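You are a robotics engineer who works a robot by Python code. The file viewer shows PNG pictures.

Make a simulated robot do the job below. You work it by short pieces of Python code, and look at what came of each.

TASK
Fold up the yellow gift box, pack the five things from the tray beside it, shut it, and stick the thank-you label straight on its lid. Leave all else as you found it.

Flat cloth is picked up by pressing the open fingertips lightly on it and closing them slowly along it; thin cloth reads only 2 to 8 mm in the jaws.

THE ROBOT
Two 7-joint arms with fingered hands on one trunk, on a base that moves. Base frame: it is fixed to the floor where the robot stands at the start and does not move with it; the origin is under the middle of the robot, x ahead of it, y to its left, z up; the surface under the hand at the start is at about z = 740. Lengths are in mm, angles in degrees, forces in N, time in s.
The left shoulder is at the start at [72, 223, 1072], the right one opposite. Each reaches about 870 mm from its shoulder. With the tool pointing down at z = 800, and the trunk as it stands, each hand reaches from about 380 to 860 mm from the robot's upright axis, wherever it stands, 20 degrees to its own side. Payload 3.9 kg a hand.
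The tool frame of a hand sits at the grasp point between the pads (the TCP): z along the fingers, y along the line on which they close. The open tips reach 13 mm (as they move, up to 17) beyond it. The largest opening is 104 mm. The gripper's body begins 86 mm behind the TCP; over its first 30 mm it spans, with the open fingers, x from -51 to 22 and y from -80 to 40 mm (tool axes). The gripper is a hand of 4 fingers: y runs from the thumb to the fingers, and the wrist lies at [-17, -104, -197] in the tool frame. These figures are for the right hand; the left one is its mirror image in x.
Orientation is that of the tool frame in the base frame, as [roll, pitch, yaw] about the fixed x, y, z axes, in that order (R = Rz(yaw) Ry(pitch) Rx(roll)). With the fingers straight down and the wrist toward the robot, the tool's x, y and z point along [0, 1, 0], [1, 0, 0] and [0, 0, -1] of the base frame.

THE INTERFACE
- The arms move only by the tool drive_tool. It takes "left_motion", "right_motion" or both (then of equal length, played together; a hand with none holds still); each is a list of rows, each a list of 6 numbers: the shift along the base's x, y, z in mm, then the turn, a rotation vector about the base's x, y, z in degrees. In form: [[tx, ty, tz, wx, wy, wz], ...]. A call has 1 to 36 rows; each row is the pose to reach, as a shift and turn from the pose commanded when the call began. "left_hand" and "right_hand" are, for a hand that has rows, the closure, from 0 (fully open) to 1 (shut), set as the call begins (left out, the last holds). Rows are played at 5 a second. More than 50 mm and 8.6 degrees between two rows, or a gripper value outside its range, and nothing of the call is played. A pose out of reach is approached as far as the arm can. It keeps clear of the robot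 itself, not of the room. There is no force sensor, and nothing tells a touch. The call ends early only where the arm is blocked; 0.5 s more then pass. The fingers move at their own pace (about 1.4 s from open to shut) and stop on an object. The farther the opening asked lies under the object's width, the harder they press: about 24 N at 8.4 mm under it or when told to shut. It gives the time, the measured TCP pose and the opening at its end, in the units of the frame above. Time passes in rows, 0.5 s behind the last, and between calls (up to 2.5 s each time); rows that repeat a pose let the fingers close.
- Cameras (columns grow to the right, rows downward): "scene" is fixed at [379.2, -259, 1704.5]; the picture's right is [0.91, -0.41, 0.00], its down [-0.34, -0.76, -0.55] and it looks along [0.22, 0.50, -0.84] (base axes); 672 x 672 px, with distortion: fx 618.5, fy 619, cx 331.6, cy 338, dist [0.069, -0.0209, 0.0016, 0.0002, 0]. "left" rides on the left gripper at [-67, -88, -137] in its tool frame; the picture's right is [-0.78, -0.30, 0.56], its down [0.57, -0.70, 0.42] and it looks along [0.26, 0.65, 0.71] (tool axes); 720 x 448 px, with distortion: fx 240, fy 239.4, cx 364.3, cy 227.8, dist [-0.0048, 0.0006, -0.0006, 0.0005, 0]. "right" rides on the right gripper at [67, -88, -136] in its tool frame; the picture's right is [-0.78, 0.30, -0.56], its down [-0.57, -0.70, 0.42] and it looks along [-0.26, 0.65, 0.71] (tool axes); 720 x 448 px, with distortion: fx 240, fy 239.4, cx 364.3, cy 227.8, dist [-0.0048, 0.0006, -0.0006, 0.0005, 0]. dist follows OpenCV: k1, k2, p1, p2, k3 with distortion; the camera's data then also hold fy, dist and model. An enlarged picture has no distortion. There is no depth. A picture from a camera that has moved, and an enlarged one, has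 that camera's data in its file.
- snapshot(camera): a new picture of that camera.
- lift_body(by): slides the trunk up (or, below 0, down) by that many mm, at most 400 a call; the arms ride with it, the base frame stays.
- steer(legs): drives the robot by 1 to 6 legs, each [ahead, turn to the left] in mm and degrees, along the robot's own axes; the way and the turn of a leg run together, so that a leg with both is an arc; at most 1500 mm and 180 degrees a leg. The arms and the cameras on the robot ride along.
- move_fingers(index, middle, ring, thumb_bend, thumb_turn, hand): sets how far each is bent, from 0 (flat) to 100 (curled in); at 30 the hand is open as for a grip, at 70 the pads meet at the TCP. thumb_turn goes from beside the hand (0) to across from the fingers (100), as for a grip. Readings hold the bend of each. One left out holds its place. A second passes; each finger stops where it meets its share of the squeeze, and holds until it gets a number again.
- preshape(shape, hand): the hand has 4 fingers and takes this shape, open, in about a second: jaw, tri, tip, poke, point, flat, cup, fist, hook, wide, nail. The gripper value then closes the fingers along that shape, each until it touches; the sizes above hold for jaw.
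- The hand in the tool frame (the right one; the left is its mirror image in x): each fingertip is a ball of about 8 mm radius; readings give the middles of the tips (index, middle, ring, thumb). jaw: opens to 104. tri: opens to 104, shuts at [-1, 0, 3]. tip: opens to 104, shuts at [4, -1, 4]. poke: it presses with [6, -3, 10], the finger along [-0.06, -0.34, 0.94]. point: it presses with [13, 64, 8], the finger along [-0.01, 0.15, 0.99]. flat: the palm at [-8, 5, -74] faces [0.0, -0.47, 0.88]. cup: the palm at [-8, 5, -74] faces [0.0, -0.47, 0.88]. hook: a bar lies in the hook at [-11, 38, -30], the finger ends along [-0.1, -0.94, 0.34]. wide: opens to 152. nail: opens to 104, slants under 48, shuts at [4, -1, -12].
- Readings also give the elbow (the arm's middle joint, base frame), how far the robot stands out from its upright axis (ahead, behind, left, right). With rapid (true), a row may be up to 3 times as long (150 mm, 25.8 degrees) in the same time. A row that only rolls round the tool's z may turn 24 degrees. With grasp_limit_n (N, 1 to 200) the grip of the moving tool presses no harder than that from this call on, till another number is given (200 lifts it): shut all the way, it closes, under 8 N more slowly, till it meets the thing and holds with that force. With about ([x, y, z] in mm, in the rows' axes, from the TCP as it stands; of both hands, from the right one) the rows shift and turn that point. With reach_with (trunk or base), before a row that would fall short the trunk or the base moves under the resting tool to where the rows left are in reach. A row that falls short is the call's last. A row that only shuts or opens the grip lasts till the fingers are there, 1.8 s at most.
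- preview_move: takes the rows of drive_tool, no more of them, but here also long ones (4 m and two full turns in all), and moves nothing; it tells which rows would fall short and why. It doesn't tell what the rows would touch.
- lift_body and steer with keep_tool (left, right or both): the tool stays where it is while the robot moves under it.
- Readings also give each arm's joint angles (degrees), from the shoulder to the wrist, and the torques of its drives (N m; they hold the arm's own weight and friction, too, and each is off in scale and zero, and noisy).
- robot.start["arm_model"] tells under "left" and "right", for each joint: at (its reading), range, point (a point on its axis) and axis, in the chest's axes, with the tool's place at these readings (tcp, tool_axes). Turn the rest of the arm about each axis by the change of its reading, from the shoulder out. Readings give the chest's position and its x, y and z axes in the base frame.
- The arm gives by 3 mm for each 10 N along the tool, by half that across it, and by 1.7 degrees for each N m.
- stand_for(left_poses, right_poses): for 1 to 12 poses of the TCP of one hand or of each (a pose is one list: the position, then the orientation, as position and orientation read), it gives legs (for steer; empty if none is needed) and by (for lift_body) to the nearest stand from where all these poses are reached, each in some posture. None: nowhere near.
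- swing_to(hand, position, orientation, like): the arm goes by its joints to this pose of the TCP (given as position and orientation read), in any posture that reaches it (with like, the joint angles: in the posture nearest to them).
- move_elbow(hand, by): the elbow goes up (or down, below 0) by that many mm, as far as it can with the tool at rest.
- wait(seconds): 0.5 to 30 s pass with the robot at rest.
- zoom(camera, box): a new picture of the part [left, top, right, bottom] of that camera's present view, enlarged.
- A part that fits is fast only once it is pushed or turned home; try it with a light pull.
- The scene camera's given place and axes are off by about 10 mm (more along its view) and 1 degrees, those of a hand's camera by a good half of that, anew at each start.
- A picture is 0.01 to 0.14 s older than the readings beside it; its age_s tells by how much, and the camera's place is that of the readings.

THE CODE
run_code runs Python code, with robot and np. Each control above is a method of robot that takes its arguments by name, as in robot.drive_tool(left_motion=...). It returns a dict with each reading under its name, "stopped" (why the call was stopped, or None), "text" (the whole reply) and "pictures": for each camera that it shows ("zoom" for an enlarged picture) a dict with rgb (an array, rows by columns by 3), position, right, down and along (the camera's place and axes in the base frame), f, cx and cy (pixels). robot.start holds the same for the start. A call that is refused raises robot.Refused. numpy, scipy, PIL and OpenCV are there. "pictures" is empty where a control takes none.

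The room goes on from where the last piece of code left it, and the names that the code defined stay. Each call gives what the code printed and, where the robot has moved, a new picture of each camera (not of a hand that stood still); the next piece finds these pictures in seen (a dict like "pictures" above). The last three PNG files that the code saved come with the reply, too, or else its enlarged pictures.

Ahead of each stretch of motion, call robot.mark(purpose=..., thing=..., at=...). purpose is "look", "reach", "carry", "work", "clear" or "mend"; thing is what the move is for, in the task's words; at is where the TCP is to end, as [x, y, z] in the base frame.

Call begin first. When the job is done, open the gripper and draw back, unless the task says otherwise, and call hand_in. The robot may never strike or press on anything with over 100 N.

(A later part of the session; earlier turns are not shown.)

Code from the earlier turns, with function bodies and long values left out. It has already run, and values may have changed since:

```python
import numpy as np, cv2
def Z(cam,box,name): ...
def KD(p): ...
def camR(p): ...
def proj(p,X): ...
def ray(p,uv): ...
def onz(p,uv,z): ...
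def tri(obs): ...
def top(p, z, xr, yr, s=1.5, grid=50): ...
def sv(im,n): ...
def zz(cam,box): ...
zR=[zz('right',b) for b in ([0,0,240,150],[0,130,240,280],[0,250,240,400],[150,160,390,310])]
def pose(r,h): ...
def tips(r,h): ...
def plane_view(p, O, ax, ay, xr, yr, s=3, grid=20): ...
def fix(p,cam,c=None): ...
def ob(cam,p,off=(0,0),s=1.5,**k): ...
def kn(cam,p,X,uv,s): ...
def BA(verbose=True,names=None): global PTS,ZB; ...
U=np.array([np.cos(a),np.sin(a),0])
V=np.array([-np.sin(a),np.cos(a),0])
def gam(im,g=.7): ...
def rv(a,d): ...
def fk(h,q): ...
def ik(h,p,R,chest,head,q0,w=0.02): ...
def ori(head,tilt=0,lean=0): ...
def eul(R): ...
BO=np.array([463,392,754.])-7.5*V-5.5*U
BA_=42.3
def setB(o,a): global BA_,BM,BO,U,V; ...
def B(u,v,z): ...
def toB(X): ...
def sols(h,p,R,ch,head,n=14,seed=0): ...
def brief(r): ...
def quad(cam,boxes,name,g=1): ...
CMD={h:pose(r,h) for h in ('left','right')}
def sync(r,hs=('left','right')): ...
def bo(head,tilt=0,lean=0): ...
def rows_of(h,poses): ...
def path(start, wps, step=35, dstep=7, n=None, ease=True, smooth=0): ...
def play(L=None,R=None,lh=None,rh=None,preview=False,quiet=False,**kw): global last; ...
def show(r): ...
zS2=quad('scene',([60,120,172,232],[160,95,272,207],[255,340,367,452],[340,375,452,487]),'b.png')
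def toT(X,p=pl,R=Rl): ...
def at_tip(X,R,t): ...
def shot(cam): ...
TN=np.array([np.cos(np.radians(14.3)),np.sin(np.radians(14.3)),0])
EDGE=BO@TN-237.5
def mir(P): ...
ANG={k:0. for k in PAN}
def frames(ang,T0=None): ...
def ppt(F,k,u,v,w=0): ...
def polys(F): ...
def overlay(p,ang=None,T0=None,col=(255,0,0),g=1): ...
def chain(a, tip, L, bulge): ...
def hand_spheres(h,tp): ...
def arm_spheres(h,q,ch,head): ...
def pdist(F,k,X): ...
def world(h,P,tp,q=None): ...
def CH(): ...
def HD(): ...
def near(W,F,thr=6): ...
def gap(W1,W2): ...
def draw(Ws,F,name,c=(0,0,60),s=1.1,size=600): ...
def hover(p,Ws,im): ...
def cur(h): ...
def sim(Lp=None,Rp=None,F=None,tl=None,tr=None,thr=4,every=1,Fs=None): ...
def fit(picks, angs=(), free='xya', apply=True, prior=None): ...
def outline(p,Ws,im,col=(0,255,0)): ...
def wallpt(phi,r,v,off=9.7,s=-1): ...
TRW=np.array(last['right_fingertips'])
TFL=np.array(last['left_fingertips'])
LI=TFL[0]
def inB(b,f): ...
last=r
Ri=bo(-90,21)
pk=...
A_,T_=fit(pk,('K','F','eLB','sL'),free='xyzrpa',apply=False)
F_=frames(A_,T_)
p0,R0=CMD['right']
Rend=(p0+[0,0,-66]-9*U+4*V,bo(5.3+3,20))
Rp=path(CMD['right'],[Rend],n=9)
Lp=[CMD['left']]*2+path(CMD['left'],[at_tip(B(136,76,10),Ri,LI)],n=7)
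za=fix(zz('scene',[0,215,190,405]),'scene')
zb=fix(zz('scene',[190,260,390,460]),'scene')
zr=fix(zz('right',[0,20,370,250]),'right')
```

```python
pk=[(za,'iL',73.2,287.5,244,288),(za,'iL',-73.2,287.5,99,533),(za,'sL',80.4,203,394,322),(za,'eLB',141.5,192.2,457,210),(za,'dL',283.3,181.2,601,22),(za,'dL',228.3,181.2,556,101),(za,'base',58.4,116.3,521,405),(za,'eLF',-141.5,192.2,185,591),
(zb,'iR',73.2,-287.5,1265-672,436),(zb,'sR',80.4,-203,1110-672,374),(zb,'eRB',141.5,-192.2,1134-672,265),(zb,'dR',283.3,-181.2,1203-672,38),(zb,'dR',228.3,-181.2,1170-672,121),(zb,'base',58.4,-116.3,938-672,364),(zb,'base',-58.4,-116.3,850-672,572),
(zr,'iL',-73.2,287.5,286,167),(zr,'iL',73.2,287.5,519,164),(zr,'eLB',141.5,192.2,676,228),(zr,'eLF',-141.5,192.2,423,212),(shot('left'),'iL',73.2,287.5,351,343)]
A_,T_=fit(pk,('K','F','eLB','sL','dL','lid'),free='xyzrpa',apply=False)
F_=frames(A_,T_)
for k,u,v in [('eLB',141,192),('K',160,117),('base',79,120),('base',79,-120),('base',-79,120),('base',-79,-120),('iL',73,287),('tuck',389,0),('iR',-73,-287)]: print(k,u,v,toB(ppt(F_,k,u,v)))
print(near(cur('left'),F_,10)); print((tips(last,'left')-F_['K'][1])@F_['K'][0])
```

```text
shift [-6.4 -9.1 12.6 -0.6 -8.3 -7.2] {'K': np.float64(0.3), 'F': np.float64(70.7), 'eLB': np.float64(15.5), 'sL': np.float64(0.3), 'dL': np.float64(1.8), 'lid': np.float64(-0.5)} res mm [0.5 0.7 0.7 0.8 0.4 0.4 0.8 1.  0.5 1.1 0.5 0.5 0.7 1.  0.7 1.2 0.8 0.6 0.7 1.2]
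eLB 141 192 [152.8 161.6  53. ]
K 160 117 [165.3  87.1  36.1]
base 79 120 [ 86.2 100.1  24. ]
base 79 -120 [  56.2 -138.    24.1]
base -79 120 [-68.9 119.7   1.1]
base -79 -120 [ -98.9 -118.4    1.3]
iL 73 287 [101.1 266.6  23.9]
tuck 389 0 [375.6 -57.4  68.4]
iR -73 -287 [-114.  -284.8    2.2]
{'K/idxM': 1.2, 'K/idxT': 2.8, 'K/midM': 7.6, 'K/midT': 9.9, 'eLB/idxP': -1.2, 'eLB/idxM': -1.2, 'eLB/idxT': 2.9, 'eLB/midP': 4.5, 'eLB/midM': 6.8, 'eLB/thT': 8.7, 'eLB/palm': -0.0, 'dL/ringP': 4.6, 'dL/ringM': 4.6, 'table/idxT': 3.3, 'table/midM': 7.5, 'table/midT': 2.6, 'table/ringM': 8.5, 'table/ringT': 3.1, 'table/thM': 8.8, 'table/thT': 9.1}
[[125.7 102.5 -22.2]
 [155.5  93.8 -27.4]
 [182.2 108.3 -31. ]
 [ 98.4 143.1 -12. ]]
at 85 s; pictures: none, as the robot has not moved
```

```python
setB(B(-5.6,-9.1,0),BA_-7.2);print(BA_,EDGE-BO@TN,TN@BM);show(last)
RM=TRW[1];Rs_=bo(0,-4,2.6)
HS=at_tip(B(4,42,1.5),Rs_,RM)
Rp=[CMD['right']]*3+path(CMD['right'],[at_tip(B(-5,42,55),bo(2,6,1),RM),at_tip(B(4,42,25),Rs_,RM),HS],step=9,dstep=3,smooth=1)
A2={**ANG,'F':68,'eLB':25,'K':30}
W=sim(None,Rp,F=frames(A2),tr=TRW,every=3,thr=8)
play(None,Rp,preview=True)
for K in (125,135,145): print(K,near(W['right'],frames({**A2,'K':K,'eLB':20}),12))
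draw([W['left'],W['right']],frames({**A2,'K':135}),'a.png',c=(-30,80,100),s=1.1)
```

```text
45.5 -154.6174692923526 [ 0.9 -0.5  0. ]
t=85.3 stopped=None base=[0.8, 6.4, 41.8] chest=[0.1, 0.6, 1072.2]
 left B[134.9 183.8 -48.1] w=0.0 bend=[0.0, 0.0, 0.0, 33.0, 1.0] q=[52, 48, -58, 61, 134, -57, -85] elbow=[-35.4, 490.0, 974.6]
 right B[-103.5   50.9   50.2] w=0.7 bend=[70.0, 71.0, 72.0, 68.0, 100.0] q=[19, 38, -70, 136, -21, -78, 66] elbow=[383.9, -161.0, 845.5]
   left err [-0.6  0.7 -0.8] [0.  0.  0.1] tips [[126.9, 102.4, 9.0], [157.2, 93.7, 8.3], [184.1, 108.2, 8.8], [98.4, 142.9, 14.9]]
   right err [-1.  -0.5  0.1] [0.1 0.2 0.1] tips [[-99.7, 60.6, 49.2], [-96.0, 41.6, 50.8], [-95.7, 23.4, 50.2], [-112.8, 49.7, 44.6]]
0 gap (149.1, 'thT', 'idxT')  R {}
3 gap (146.8, 'thT', 'idxT')  R {}
6 gap (131.9, 'thT', 'idxT')  R {}
9 gap (119.7, 'thT', 'idxT')  R {}
12 gap (107.9, 'thT', 'idxT')  R {}
15 gap (106.2, 'thT', 'idxT')  R {'base/idxT': -2.7, 'base/midT': -2.6, 'base/ringT': -2.6, 'F/thB': -6.4, 'table/idxT': -0.7, 'table/midT': -0.6, 'table/ringT': -0.6}
16 gap (106.5, 'thT', 'idxT')  R {'base/idxM': 7.9, 'base/idxT': -6.3, 'base/midT': -6.2, 'base/ringT': -6.2, 'F/thB': -9.8, 'table/idxT': -4.3, 'table/midT': -4.2, 'table/ringT': -4.2}
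q {'left': array([ 52.2,  48.8, -57.8,  61.9, 133.9, -57. , -84.8]), 'right': array([ 21.2,  22.4, -59.8, 122.4,   0.4, -95.2,  66.6])}
every row is in reach
right fingertips at the last pose, as now bent (base frame): [[302.0, 313.0, 733.0], [313.0, 299.0, 734.0], [323.0, 284.0, 737.0], [295.0, 297.0, 736.0]]
125 {'base/idxM': 7.9, 'base/idxT': -6.3, 'base/midM': 10.3, 'base/midT': -6.2, 'base/ringM': 9.5, 'base/ringT': -6.2, 'F/thB': -9.8, 'table/idxM': 9.9, 'table/idxT': -4.3, 'table/midT': -4.2, 'table/ringM': 11.5, 'table/ringT': -4.2, 'table/thT': 11.2}
135 {'base/idxM': 7.9, 'base/idxT': -6.3, 'base/midM': 10.3, 'base/midT': -6.2, 'base/ringM': 9.5, 'base/ringT': -6.2, 'F/thB': -9.8, 'tuck/wrist': -0.0, 'tuck/j6': 0.6, 'table/idxM': 9.9, 'table/idxT': -4.3, 'table/midT': -4.2, 'table/ringM': 11.5, 'table/ringT': -4.2, 'table/thT': 11.2}
145 {'base/idxM': 7.9, 'base/idxT': -6.3, 'base/midM': 10.3, 'base/midT': -6.2, 'base/ringM': 9.5, 'base/ringT': -6.2, 'F/thB': -9.8, 'K/midP': 5.9, 'K/midM': 5.6, 'lid/idxP': 4.9, 'lid/midP': 0.4, 'lid/midM': 0.4, 'lid/ringP': 5.2, 'lid/ringM': 7.4, 'lid/palm': -4.1, 'lid/wrist': -19.1, 'tuck/palm': -0.8, 'tuck/wrist': -37.4, 'tuck/cam': -4.0, 'tuck/j6': -25.2, 'tuck/fore': 5.7, 'table/idxM': 9.9, 'table/idxT': -4.3, 'table/midT': -4.2, 'table/ringM': 11.5, 'table/ringT': -4.2, 'table/thT': 11.2}
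at 85 s; pictures: scene, a.png
```

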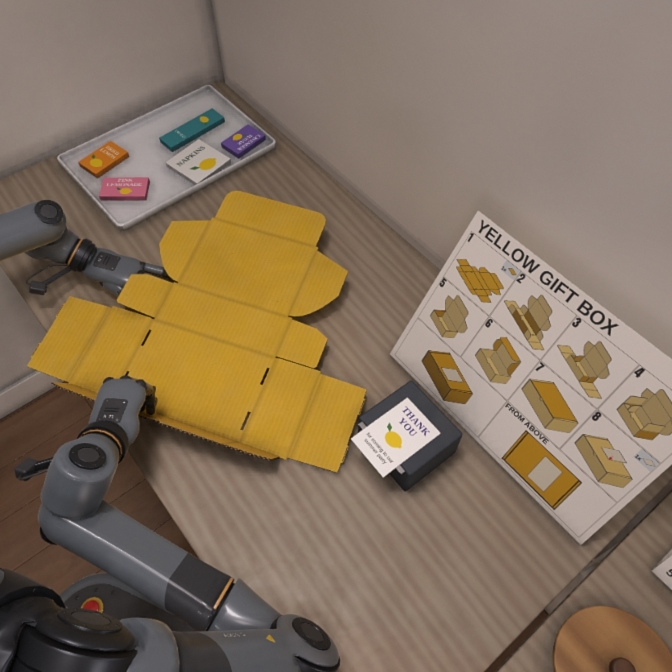

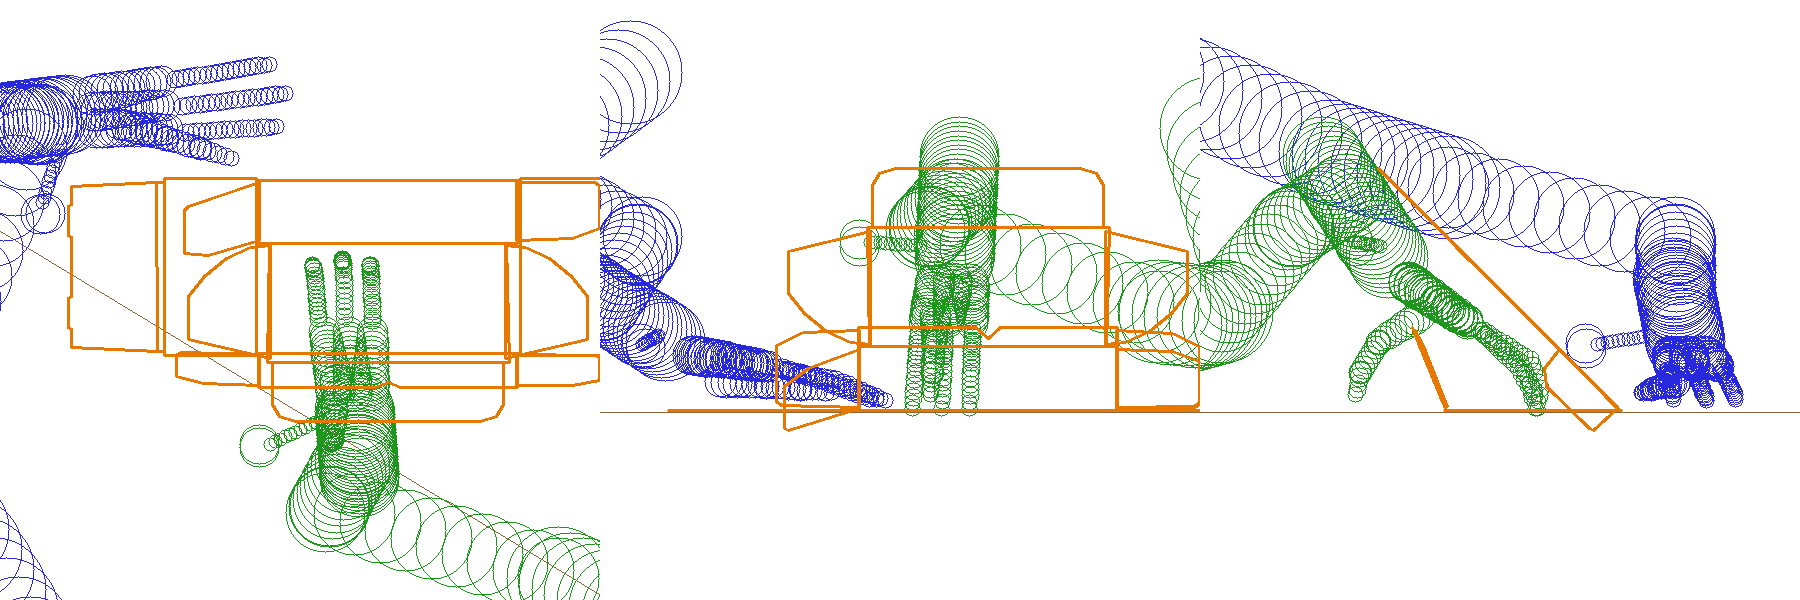

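```python
Rs_=bo(0,-5,2.6);HS=at_tip(B(-9,45,1),Rs_,RM)
Rp=[CMD['right']]*4+path(CMD['right'],[at_tip(B(-14,44,52),bo(2,6,1),RM),at_tip(B(-9,45,25),Rs_,RM),HS],step=9,dstep=3,smooth=1)
W=sim(None,Rp,F=frames(A2),tr=TRW,every=30,thr=8)
robot.mark(purpose='work',thing='yellow gift box',at=HS[0].tolist())
r=play(None,Rp,rh=0,grasp_limit_n=200);print(r['right_fingertips'])
za=fix(zz('scene',[0,215,190,405]),'scene');zb=fix(zz('scene',[190,260,390,460]),'scene');zr=fix(zz('right',[50,20,420,250]),'right')
sv(np.hstack([overlay(za,A2),overlay(zb,A2)]),'a.png');sv(overlay(zr,A2),'b.png')
```

```text
0 gap (149.1, 'thT', 'idxT')  R {}
18 gap (115.4, 'thT', 'idxT')  R {'base/idxM': 7.5, 'base/idxT': -6.8, 'base/midT': -6.7, 'base/ringT': -6.7, 'F/thB': -2.9, 'table/idxT': -4.8, 'table/midT': -4.7, 'table/ringT': -4.7}
q {'left': array([ 52.2,  48.8, -57.8,  61.9, 133.9, -57. , -84.8]), 'right': array([ 20.1,  21.8, -60.5, 123.7,  -0.1, -97. ,  66.7])}
t=91.8 stopped=None base=[0.7, 6.4, 41.8] chest=[-2.0, -1.8, 1073.4]
 left B[135.6 182.9 -49.5] w=96.1 bend=[2.0, 0.0, 0.0, 33.0, 1.0] q=[52, 48, -58, 61, 134, -57, -85] elbow=[-34.6, 488.1, 978.3]
 right B[-94.4  55.9   3. ] w=151.8 bend=[14.0, 14.0, 13.0, 0.0, 96.0] q=[20, 22, -61, 125, -2, -98, 68] elbow=[346.0, -96.0, 818.5]
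   left err [ 0.2 -0.2 -2.2] [0.3 0.  0.4] tips [[130.7, 102.5, 3.8], [159.0, 94.3, 5.5], [185.3, 107.2, 7.0], [99.4, 141.5, 13.4]]
   right err [-1.7 -0.7  8.1] [-0.1 -2.1 -0.5] tips [[-12.3, 69.7, 13.0], [-7.9, 43.4, 12.4], [-11.5, 17.9, 14.2], [-178.0, 56.0, 22.4]]
[[14.8, 81.5, -13.5], [-11.5, 86.0, -14.3], [-36.9, 82.5, -17.0], [0.4, -84.4, -15.2]]
at 92 s; pictures: scene, right, left, a.png, b.png
```

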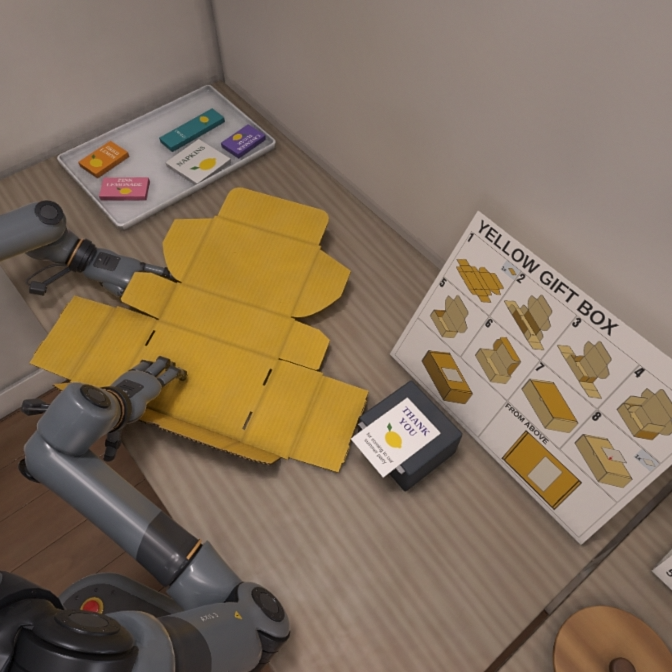

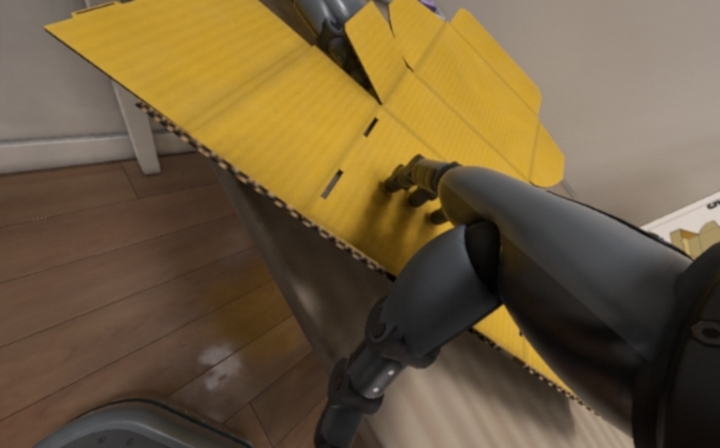

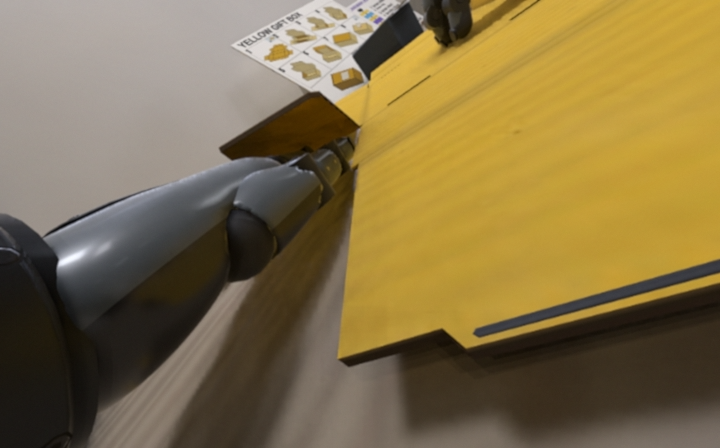

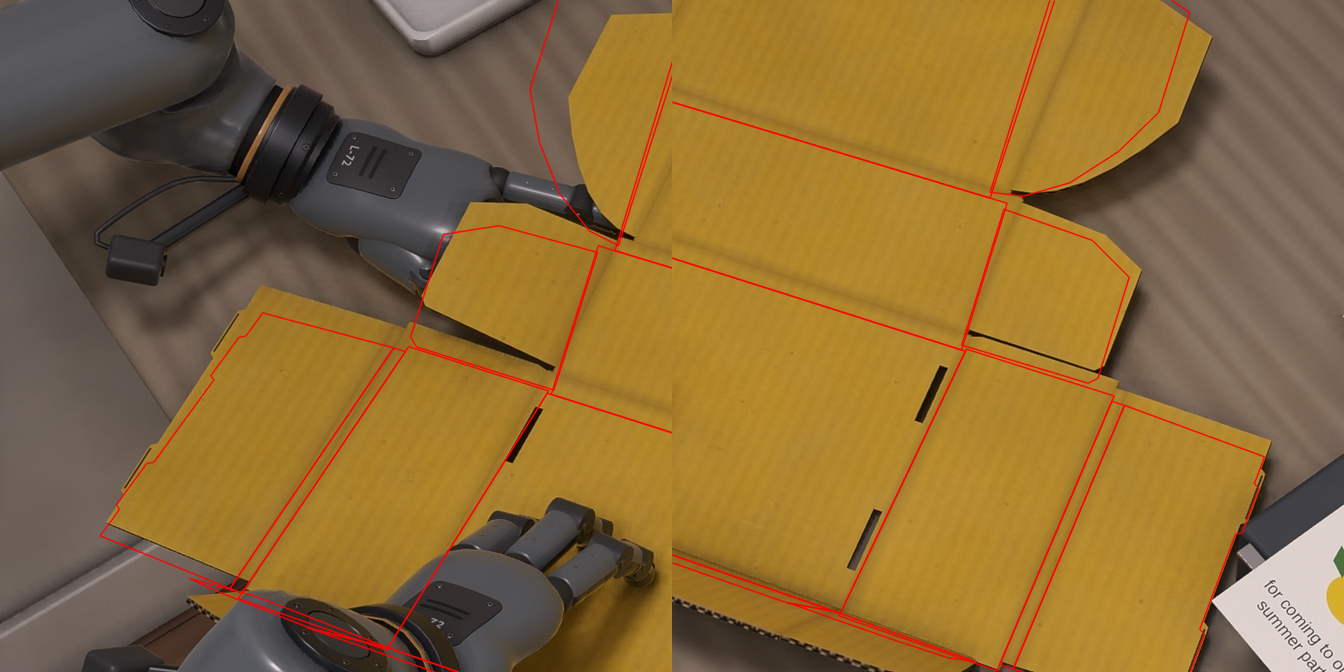

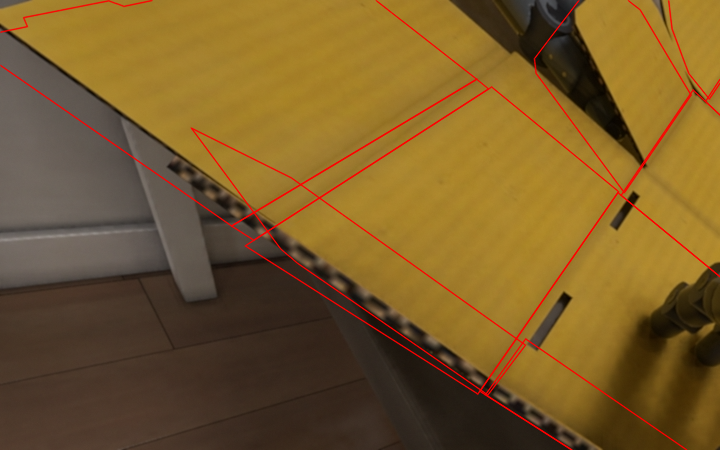

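```python
ANG.update(F=60,K=10,eLB=20)
pk=[(za,'iL',73.2,287.5,260,285),(za,'iL',-73.2,287.5,110,523),(za,'sL',80.4,203,410,322),(za,'eLB',141.5,192.2,469,203),(za,'dL',283.3,181.2,612,15),(za,'dL',228.3,181.2,568,98),(za,'base',58.4,116.3,536,407),(za,'eLF',-141.5,192.2,188,596),
(zb,'iR',73.2,-287.5,1272-672,440),(zb,'sR',80.4,-203,1118-672,379),(zb,'eRB',141.5,-192.2,1141-672,271),(zb,'dR',283.3,-181.2,1213-672,37),(zb,'dR',228.3,-181.2,1179-672,122),(zb,'base',58.4,-116.3,948-672,368),(zb,'base',-58.4,-116.3,857-672,571),
(zr,'sL',80.4,203,516,52),(zr,'base',58.4,116.3,633,191),(zr,'base',-58.4,116.3,528,345),(zr,'eLF',-141.5,192.2,174,158),(shot('left'),'iL',73.2,287.5,337,360)]
A_,T_=fit(pk,('K','F','eLB','sL','dL','lid'),free='xyzrpa',apply=False)
F_=frames(A_,T_)
for k,u,v in [('eLB',141,192),('K',160,117),('base',79,120),('base',79,-120),('base',-79,120),('base',-79,-120),('iL',73,287),('tuck',389,0),('iR',-73,-287)]: print(k,u,v,toB(ppt(F_,k,u,v)))
print(near(cur('left'),F_,6),near(cur('right'),F_,6)); print((tips(last,'left')-F_['K'][1])@F_['K'][0]);print(last['right_joint torques'],last['left_joint torques'])
```

```text
shift [ 3.4 -2.5  9.1  0.4 -6.  -0.5] {'K': np.float64(4.7), 'F': np.float64(61.8), 'eLB': np.float64(23.1), 'sL': np.float64(-0.4), 'dL': np.float64(0.2), 'lid': np.float64(0.7)} res mm [1.  0.9 1.3 0.4 0.3 0.7 1.6 0.7 1.8 1.1 0.7 0.7 0.7 1.4 1.3 1.9 0.5 1.2 0.8 1.2]
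eLB 141 192 [139.  182.   59.1]
K 160 117 [162.5 113.   33.2]
base 79 120 [ 82.9 116.8  18.2]
base 79 -120 [  80.9 -123.2   16.5]
base -79 120 [-74.2 118.2   1.8]
base -79 -120 [ -76.2 -121.8    0. ]
iL 73 287 [ 78.4 283.8  17.8]
tuck 389 0 [386.   -6.2  77.5]
iR -73 -287 [ -71.6 -288.9   -0.6]
{'K/idxM': 2.6, 'K/idxT': 3.1, 'eLB/idxP': 1.6, 'eLB/idxM': 1.6, 'eLB/idxT': 3.2, 'dL/ringP': 4.8, 'dL/ringM': 4.8, 'table/idxM': 5.8, 'table/idxT': -1.9, 'table/midM': 4.7, 'table/midT': -0.2, 'table/ringT': 1.3} {'base/idxT': -2.7, 'base/midT': -3.5, 'base/ringT': -1.3}
[[123.4 106.1 -23. ]
 [151.7  98.1 -26.5]
 [177.6 111.2 -29.9]
 [ 94.1 144.8  -8. ]]
[4.77, 2.29, 2.4, 0.24, 0.98, -0.12, 0.07] [21.27, 6.41, 9.3, 3.58, 1.39, -0.41, 0.08]
at 92 s; pictures: none, as the robot has not moved
```

```python
setB(B(3.8,-2.5,0),BA_-0.5);ANG.update(F=64,K=10,eLB=23)
def wall_angle(W,s=1,vmax=117,rmax=230):
    # angle to which the hand's spheres lift the back (s=1) or front wall
    Y=toB(W[0]);m=(np.abs(Y[:,1])<vmax);du=s*Y[:,0]-79;rr=np.hypot(du,Y[:,2]);m&=rr<rmax
    a=np.degrees(np.arctan2(Y[:,2],du)+np.arcsin(np.clip((W[1]+2)/rr,0,1)));a[~m]=-99;i=a.argmax()
    return round(a[i],1),W[2][i],round(rr[i]),round(Y[i,1])
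way=[(140,104,16,24),(148,98,24,29),(150,86,33,33),(147,70,43,35),(140,54,53,35),(130,42,60,35),(119,36,64,35),(108,36,66,35),(96,36,66,35),(85,36,64,35),(75,36,60,35),(67,36,55,35),(62,36,51,35)]
Lp=[at_tip(B(u,v,z),bo(-86,t),LI) for u,v,z,t in way]
Fs=[]
for P in Lp:
    a=wall_angle(world('left',P,TFL));print(a,end=' ');Fs.append(frames({**ANG,'K':a[0],'eLB':12}))
W=sim(Lp,None,Fs=Fs,tl=TFL,every=2,thr=3)
play(Lp,preview=True)
```

```text
(np.float64(28.9), 'idxT', 64, 113) (np.float64(32.8), 'idxM', 75, 112) (np.float64(38.4), 'idxM', 81, 113) (np.float64(54.4), 'thT', 55, 112) (np.float64(65.8), 'thT', 58, 96) (np.float64(77.4), 'thT', 59, 84) (np.float64(88.5), 'thT', 60, 78) (np.float64(99.0), 'thT', 61, 78) (np.float64(109.9), 'thT', 62, 78) (np.float64(120.0), 'thT', 63, 78) (np.float64(129.5), 'thT', 64, 78) (np.float64(137.9), 'thT', 64, 78) (np.float64(143.6), 'thM', 55, 106) 0 gap (131.1, 'thT', 'idxT')  L {'K/idxM': -3.0, 'K/idxT': -3.0, 'eLB/idxP': -6.0, 'eLB/idxM': -6.0, 'eLB/idxT': -2.9, 'eLB/thM': 1.1, 'eLB/thT': -5.2}
2 gap (130.2, 'upper', 'cam')  left IKerr 2 L {'K/idxP': 0.9, 'K/idxM': -1.0, 'K/idxT': 2.2, 'K/thT': 1.7, 'lid/idxM': 1.1, 'lid/idxT': 2.3, 'eLB/idxP': 0.4, 'eLB/idxM': -0.1, 'eLB/thT': -4.5, 'dL/idxP': -0.8, 'dL/idxM': -0.8}
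4 gap (116.4, 'thT', 'midM')  L {'K/thT': -0.0}
6 gap (94.7, 'thT', 'midM')  L {'K/thT': -0.0}
8 gap (75.2, 'thT', 'midM')  L {'K/thT': -0.0}
10 gap (55.2, 'thT', 'midM')  L {'K/thM': 2.4, 'K/thT': -0.0}
12 gap (41.8, 'thT', 'midM')  L {'K/thM': 0.0, 'K/thT': 0.1, 'eLB/thM': 1.2}
q {'left': array([ 25.2,  21.6,  -9.2,  79. ,  93.7, -75.6, -74. ]), 'right': array([ 20.4,  21.7, -60.3, 123.1,   0.2, -96.6,  66.6])}
every row is in reach
left fingertips at the last pose, as now bent (base frame): [[421.0, 394.0, 790.0], [447.0, 407.0, 795.0], [458.0, 434.0, 794.0], [371.0, 404.0, 789.0]]
at 92 s; pictures: scene
```

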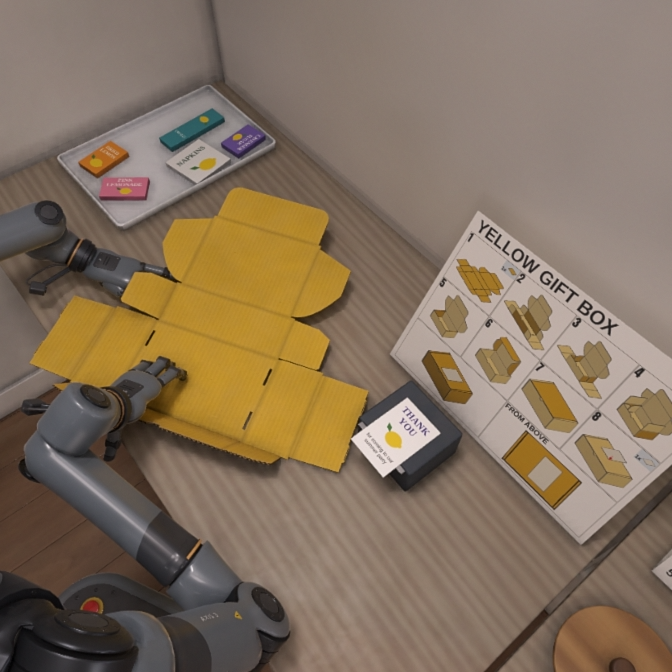

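```python
way=[(134,101,13,22),(141,98,18,25),(147,93,25,29),(150,84,33,33),(147,70,43,35),(140,54,53,35)]
Lp=[at_tip(B(u,v,z),bo(-85,t),LI) for u,v,z,t in way]
robot.mark(purpose='work',thing='back wall of the yellow gift box',at=Lp[-1][0].tolist())
r=play(Lp,[(HS[0]+[0,0,-2],HS[1])])
ANG.update(K=wall_angle(cur('left'))[0],eLB=10);print(ANG['K'])
za=fix(zz('scene',[0,130,330,460]),'scene');zr=shot('right')
sv(overlay(za),'a.png');sv(np.vstack([overlay(zr),overlay(shot('left'))]),'b.png')
```

```text
t=93.5 stopped=None base=[0.9, 6.5, 42.0] chest=[-1.6, 1.5, 1072.3]
 left B[150.9 133.1 -24.9] w=0.1 bend=[0.0, 0.0, 0.0, 70.0, 0.0] q=[54, 34, -46, 41, 138, -70, -96] elbow=[25.3, 461.9, 956.3]
 right B[-92.9  59.9   6.7] w=151.8 bend=[14.0, 14.0, 13.0, 0.0, 96.0] q=[20, 22, -62, 125, -6, -97, 69] elbow=[343.6, -94.5, 816.5]
   left err [ 0.8 14.7 -3. ] [-1.1  0.3  0. ] tips [[140.0, 69.1, 53.3], [169.2, 60.6, 53.2], [196.0, 73.2, 50.9], [111.2, 112.0, 46.2]]
   right err [ 4.2  1.6 13.8] [-0.4 -4.8 -1.9] tips [[-11.1, 72.4, 20.5], [-6.8, 46.1, 22.4], [-11.1, 20.6, 22.0], [-177.2, 61.4, 22.2]]
65.1
at 94 s; pictures: scene, right, left, a.png, b.png
```

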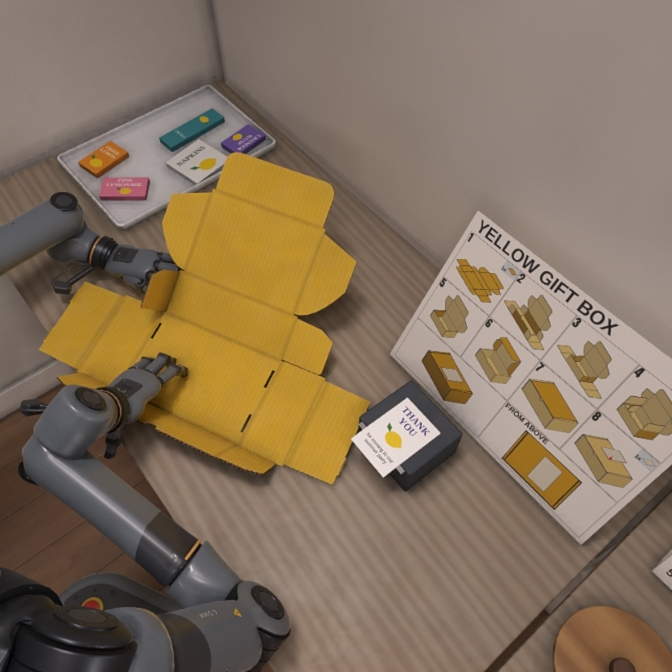

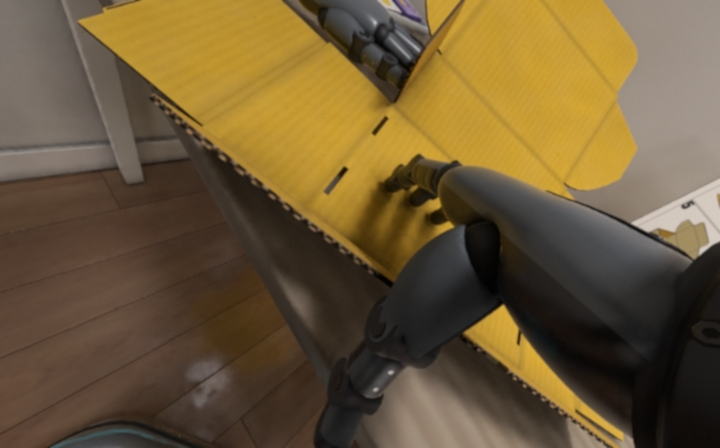

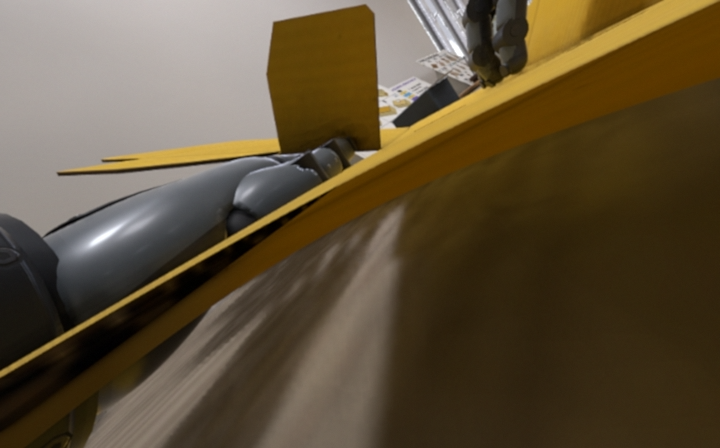

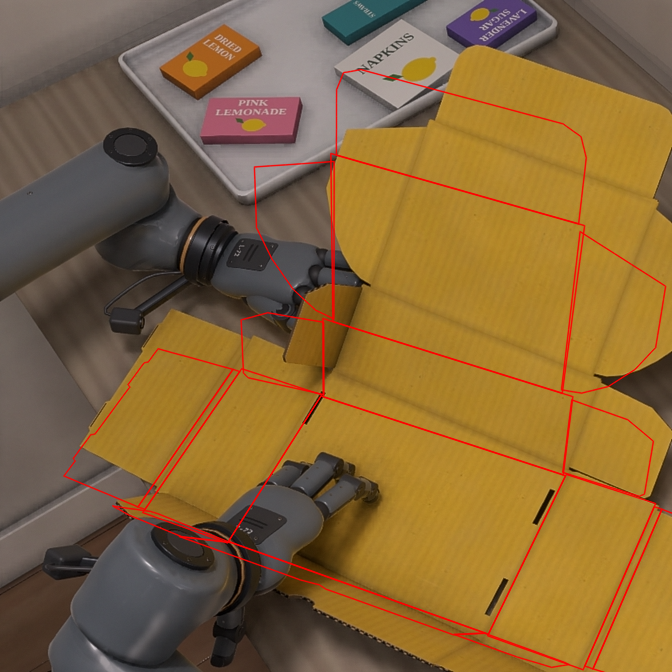

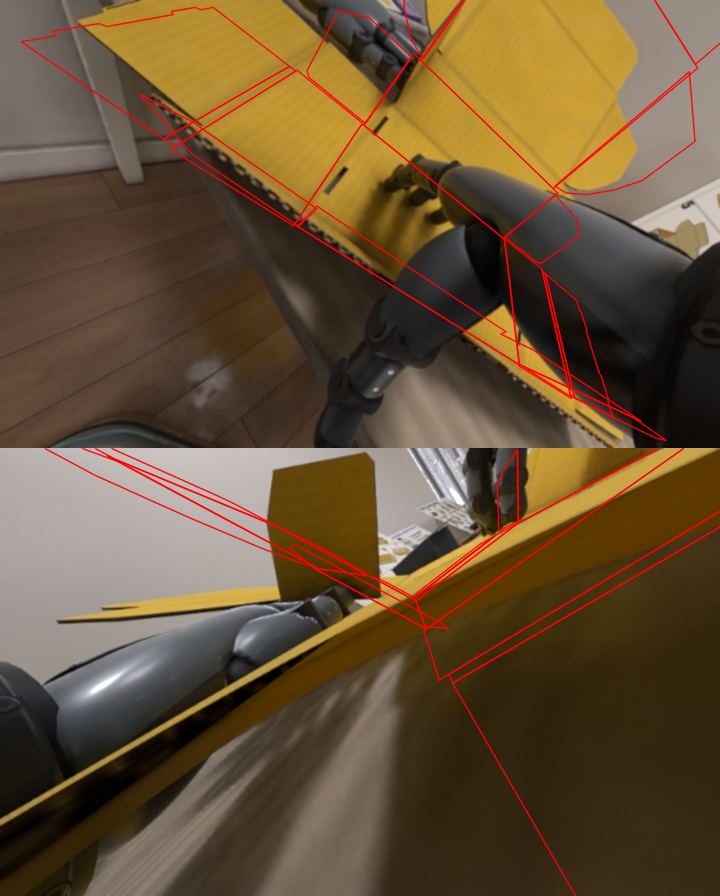

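```python
print(last['text'])
za=fix(zz('scene',[40,215,210,385]),'scene');zb=fix(zz('scene',[220,280,430,490]),'scene');zr=fix(zz('right',[200,0,480,175]),'right')
sv(np.hstack([za['rgb'],zb['rgb']]),'a.png');sv(zr['rgb'],'b.png')
```

```text
time_s: 93.5
left_position: [413.7, 525.1, 718.3]
left_orientation: [143.9, 0.4, 50.0]
left_width: 0.1
left_shape: flat
left_bend: [0.0, 0.0, 0.0, 70.0, 0.0]
left_fingertips: [[-17.0, 96.8, -26.1], [11.3, 105.7, -19.7], [39.2, 96.2, -24.0], [-41.9, 55.9, -46.9]]
left_joint angles: [54.1, 34.2, -45.9, 40.6, 138.0, -69.8, -95.8]
left_joint torques: [26.78, -10.54, 7.26, 13.97, 5.16, -1.93, 0.58]
left_elbow: [25.3, 461.9, 956.3]
right_position: [293.1, 300.9, 749.9]
right_orientation: [-179.8, -2.2, 133.8]
right_width: 151.8
right_shape: wide
right_bend: [14.0, 14.0, 13.0, 0.0, 96.0]
right_fingertips: [[14.8, 81.5, -13.5], [-11.3, 86.3, -16.4], [-36.9, 82.5, -17.0], [0.4, -84.4, -15.2]]
right_joint angles: [20.4, 22.3, -62.2, 124.7, -5.5, -97.1, 69.0]
right_joint torques: [0.05, -0.31, -3.74, 0.01, 5.11, 0.41, -0.24]
right_elbow: [343.6, -94.5, 816.5]
left joints allow a turn about the tool's z of: [10.0, -80.0]
right joints allow a turn about the tool's z of: [30.0, -260.0]
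trunk travel left (down, up): [-525.0, 415.0]
robot x, y, heading: [0.9, 6.5, 42.0]
stands out: [716.0, 244.0, 400.0, 368.0]
chest position: [-1.6, 1.5, 1072.3]
chest axes: [[0.7406, 0.6719, 0.0002], [-0.6719, 0.7406, -0.0028], [-0.002, 0.0019, 1.0]]
at 94 s; pictures: a.png, b.png
```

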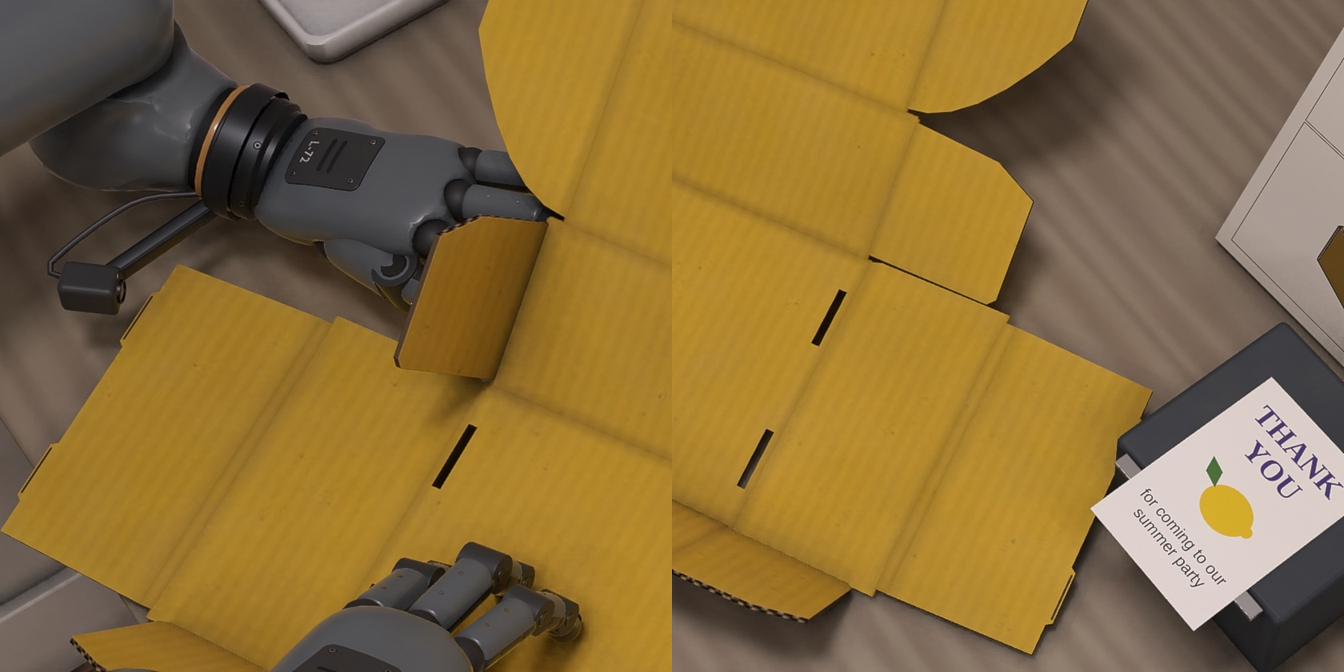

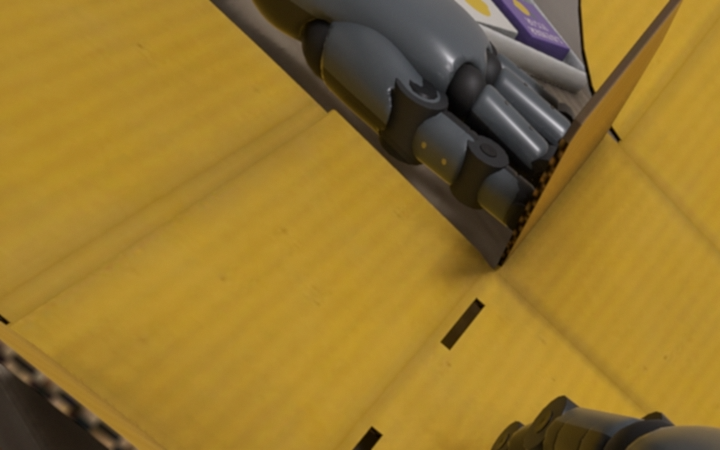

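```python
ANG.update(K=20,eLB=70)
pk=[(za,'iL',73.2,287.5,179,264),(za,'iL',-73.2,287.5,1,530),(za,'sL',80.4,203,338,317),(za,'eLB',141.5,192.2,441,234),(za,'eLB',86.5,192.2,398,358),(za,'dL',228.3,181.2,479,33),(za,'base',58.4,116.3,469,424),(za,'eLF',-141.5,192.2,72,636),(za,'K',160,117,549,220),
(zb,'iR',73.2,-287.5,1152-672,391),(zb,'iR',-73.2,-287.5,1032-672,654),(zb,'sR',80.4,-203,1010-672,315),(zb,'eRB',141.5,-192.2,1033-672,201),(zb,'dR',228.3,-181.2,1074-672,41),(zb,'base',58.4,-116.3,847-672,293),(zb,'base',-58.4,-116.3,745-672,488),
(zr,'sL',80.4,203,333,110),(zr,'base',58.4,116.3,478,298),(shot('left'),'eLB',141.5,192.2,273,23),(shot('left'),'dL',283.3,181.2,58,172),(shot('right'),'iL',-73.2,287.5,79,21)]
A_,T_=fit(pk,('K','F','eLB','sL','dL','lid','sR'),free='xyzrpa',apply=False)
F_=frames(A_,T_)
for k,u,v in [('eLB',141,192),('K',160,117),('base',79,120),('base',79,-120),('base',-79,120),('base',-79,-120),('iL',73,287),('tuck',389,0),('iR',-73,-287),('iR',73,-287)]: print(k,u,v,toB(ppt(F_,k,u,v)))
print(near(cur('left'),F_,6),near(cur('right'),F_,6)); print((tips(last,'left')-F_['K'][1])@F_['K'][0])
print(proj(zb,[PTS['lbA'],PTS['lbD'],PTS['lbC']])+[672,0])
DISP=np.array([tri([(fix(zS2[3],'scene'),a),(fix(zR[3],'right'),b)])[0] for a,b in [((790-672,925-672),(871-720,688-450)),((1100-672,707-672),(978-720,508-450))]]);print(toB(DISP),DISP)
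```

```text
shift [  1.4  -5.4  16.4  -0.6 -11.6  -5.2] {'K': np.float64(23.7), 'F': np.float64(61.7), 'eLB': np.float64(85.8), 'sL': np.float64(1.4), 'dL': np.float64(2.9), 'lid': np.float64(-0.9), 'sR': np.float64(0.7)} res mm [0.4 0.5 0.6 0.3 1.  1.8 0.8 0.  1.5 0.4 0.3 1.  0.2 1.1 0.7 0.6 1.  1.1 1.1 1.2 2.4]
eLB 141 192 [ 96.9 108.9 129.1]
K 160 117 [154.9  98.1  79. ]
base 79 120 [ 89.4 107.   32.2]
base 79 -120 [  67.4 -132.    32.5]
base -79 120 [-64.7 121.1   0.3]
base -79 -120 [ -86.7 -117.9    0.6]
iL 73 287 [ 98.  273.9  34.8]
tuck 389 0 [332.4 -35.6 208.5]
iR -73 -287 [ -96.5 -284.6    4.2]
iR 73 -287 [  45.9 -297.7   33.6]
{'K/idxP': 1.5, 'K/idxM': -2.0, 'K/idxT': -0.2, 'K/thT': 0.5, 'eLB/idxP': 1.8, 'eLB/idxM': -1.2, 'eLB/thT': 0.2, 'iL/cam': -6.6} {'base/idxT': 0.3, 'base/midT': 0.8, 'base/ringT': 0.8}
[[135.2  86.8 -13.9]
 [159.4  81.1 -31.3]
 [179.   96.1 -48. ]
 [104.5 127.   -0.8]]
[[1271.4  376.9]
 [1090.3  508.2]
 [1193.6  630.6]]
[[  -4.3 -295.8   72.4]
 [  88.9 -352.2   65.9]] [[607.2 112.1 815.6]
 [713.1 138.1 809.1]]
at 94 s; pictures: none, as the robot has not moved
```

```python
setB(B(3,-5.4,0),BA_-5.2);print(BA_,toB(tips(last,'left')),toB(CMD['left'][0]+CMD['left'][1]@LI))
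Lp=path(CMD['left'],[at_tip(B(131,99,52),bo(-81,31),LI)],n=6)
robot.mark(purpose='mend',thing='back wall of the yellow gift box',at=Lp[-1][0].tolist())
r=play(Lp);print(r['left_joint torques'],r['right_joint torques'])
ANG.update(K=53,eLB=60,F=62)
za=fix(zz('scene',[40,200,230,390]),'scene');zb=fix(zz('scene',[220,280,430,490]),'scene')
sv(np.hstack([overlay(za),overlay(zb)]),'a.png');sv(np.vstack([overlay(shot('right')),overlay(shot('left'))]),'b.png')
```

```text
39.8 [[129.7  86.6  53.3]
 [159.5  80.8  53.2]
 [185.1  95.8  50.9]
 [ 97.1 126.8  46.2]] [131.1  71.6  53. ]
t=95.3 stopped=None base=[0.8, 6.4, 41.8] chest=[-0.6, -0.7, 1072.5]
 left B[135.5 168.5 -18.4] w=0.1 bend=[0.0, 0.0, 0.0, 70.0, 0.0] q=[55, 37, -48, 43, 135, -70, -92] elbow=[22.6, 469.1, 968.9]
 right B[-101.9   55.3    2.6] w=149.8 bend=[14.0, 20.0, 13.0, 0.0, 96.0] q=[21, 22, -61, 124, -2, -97, 67] elbow=[343.6, -94.5, 816.5]
   left err [-0.3 -0.5 -0.1] [-0.   0.3  0.4] tips [[130.2, 96.4, 52.3], [160.2, 91.1, 52.9], [186.0, 105.8, 51.5], [102.7, 136.9, 51.7]]
   right err [3.6 0.9 9.7] [ 0.3 -2.4 -0.1] tips [[-21.7, 77.7, 13.1], [-22.6, 52.1, 8.2], [-15.4, 26.2, 14.1], [-185.2, 46.0, 21.4]]
[19.91, 6.6, 5.97, 4.33, 1.05, -0.92, -0.07] [2.66, 0.29, 0.25, 1.02, 2.23, -0.73, -0.01]
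at 96 s; pictures: scene, right, left, a.png, b.png
```

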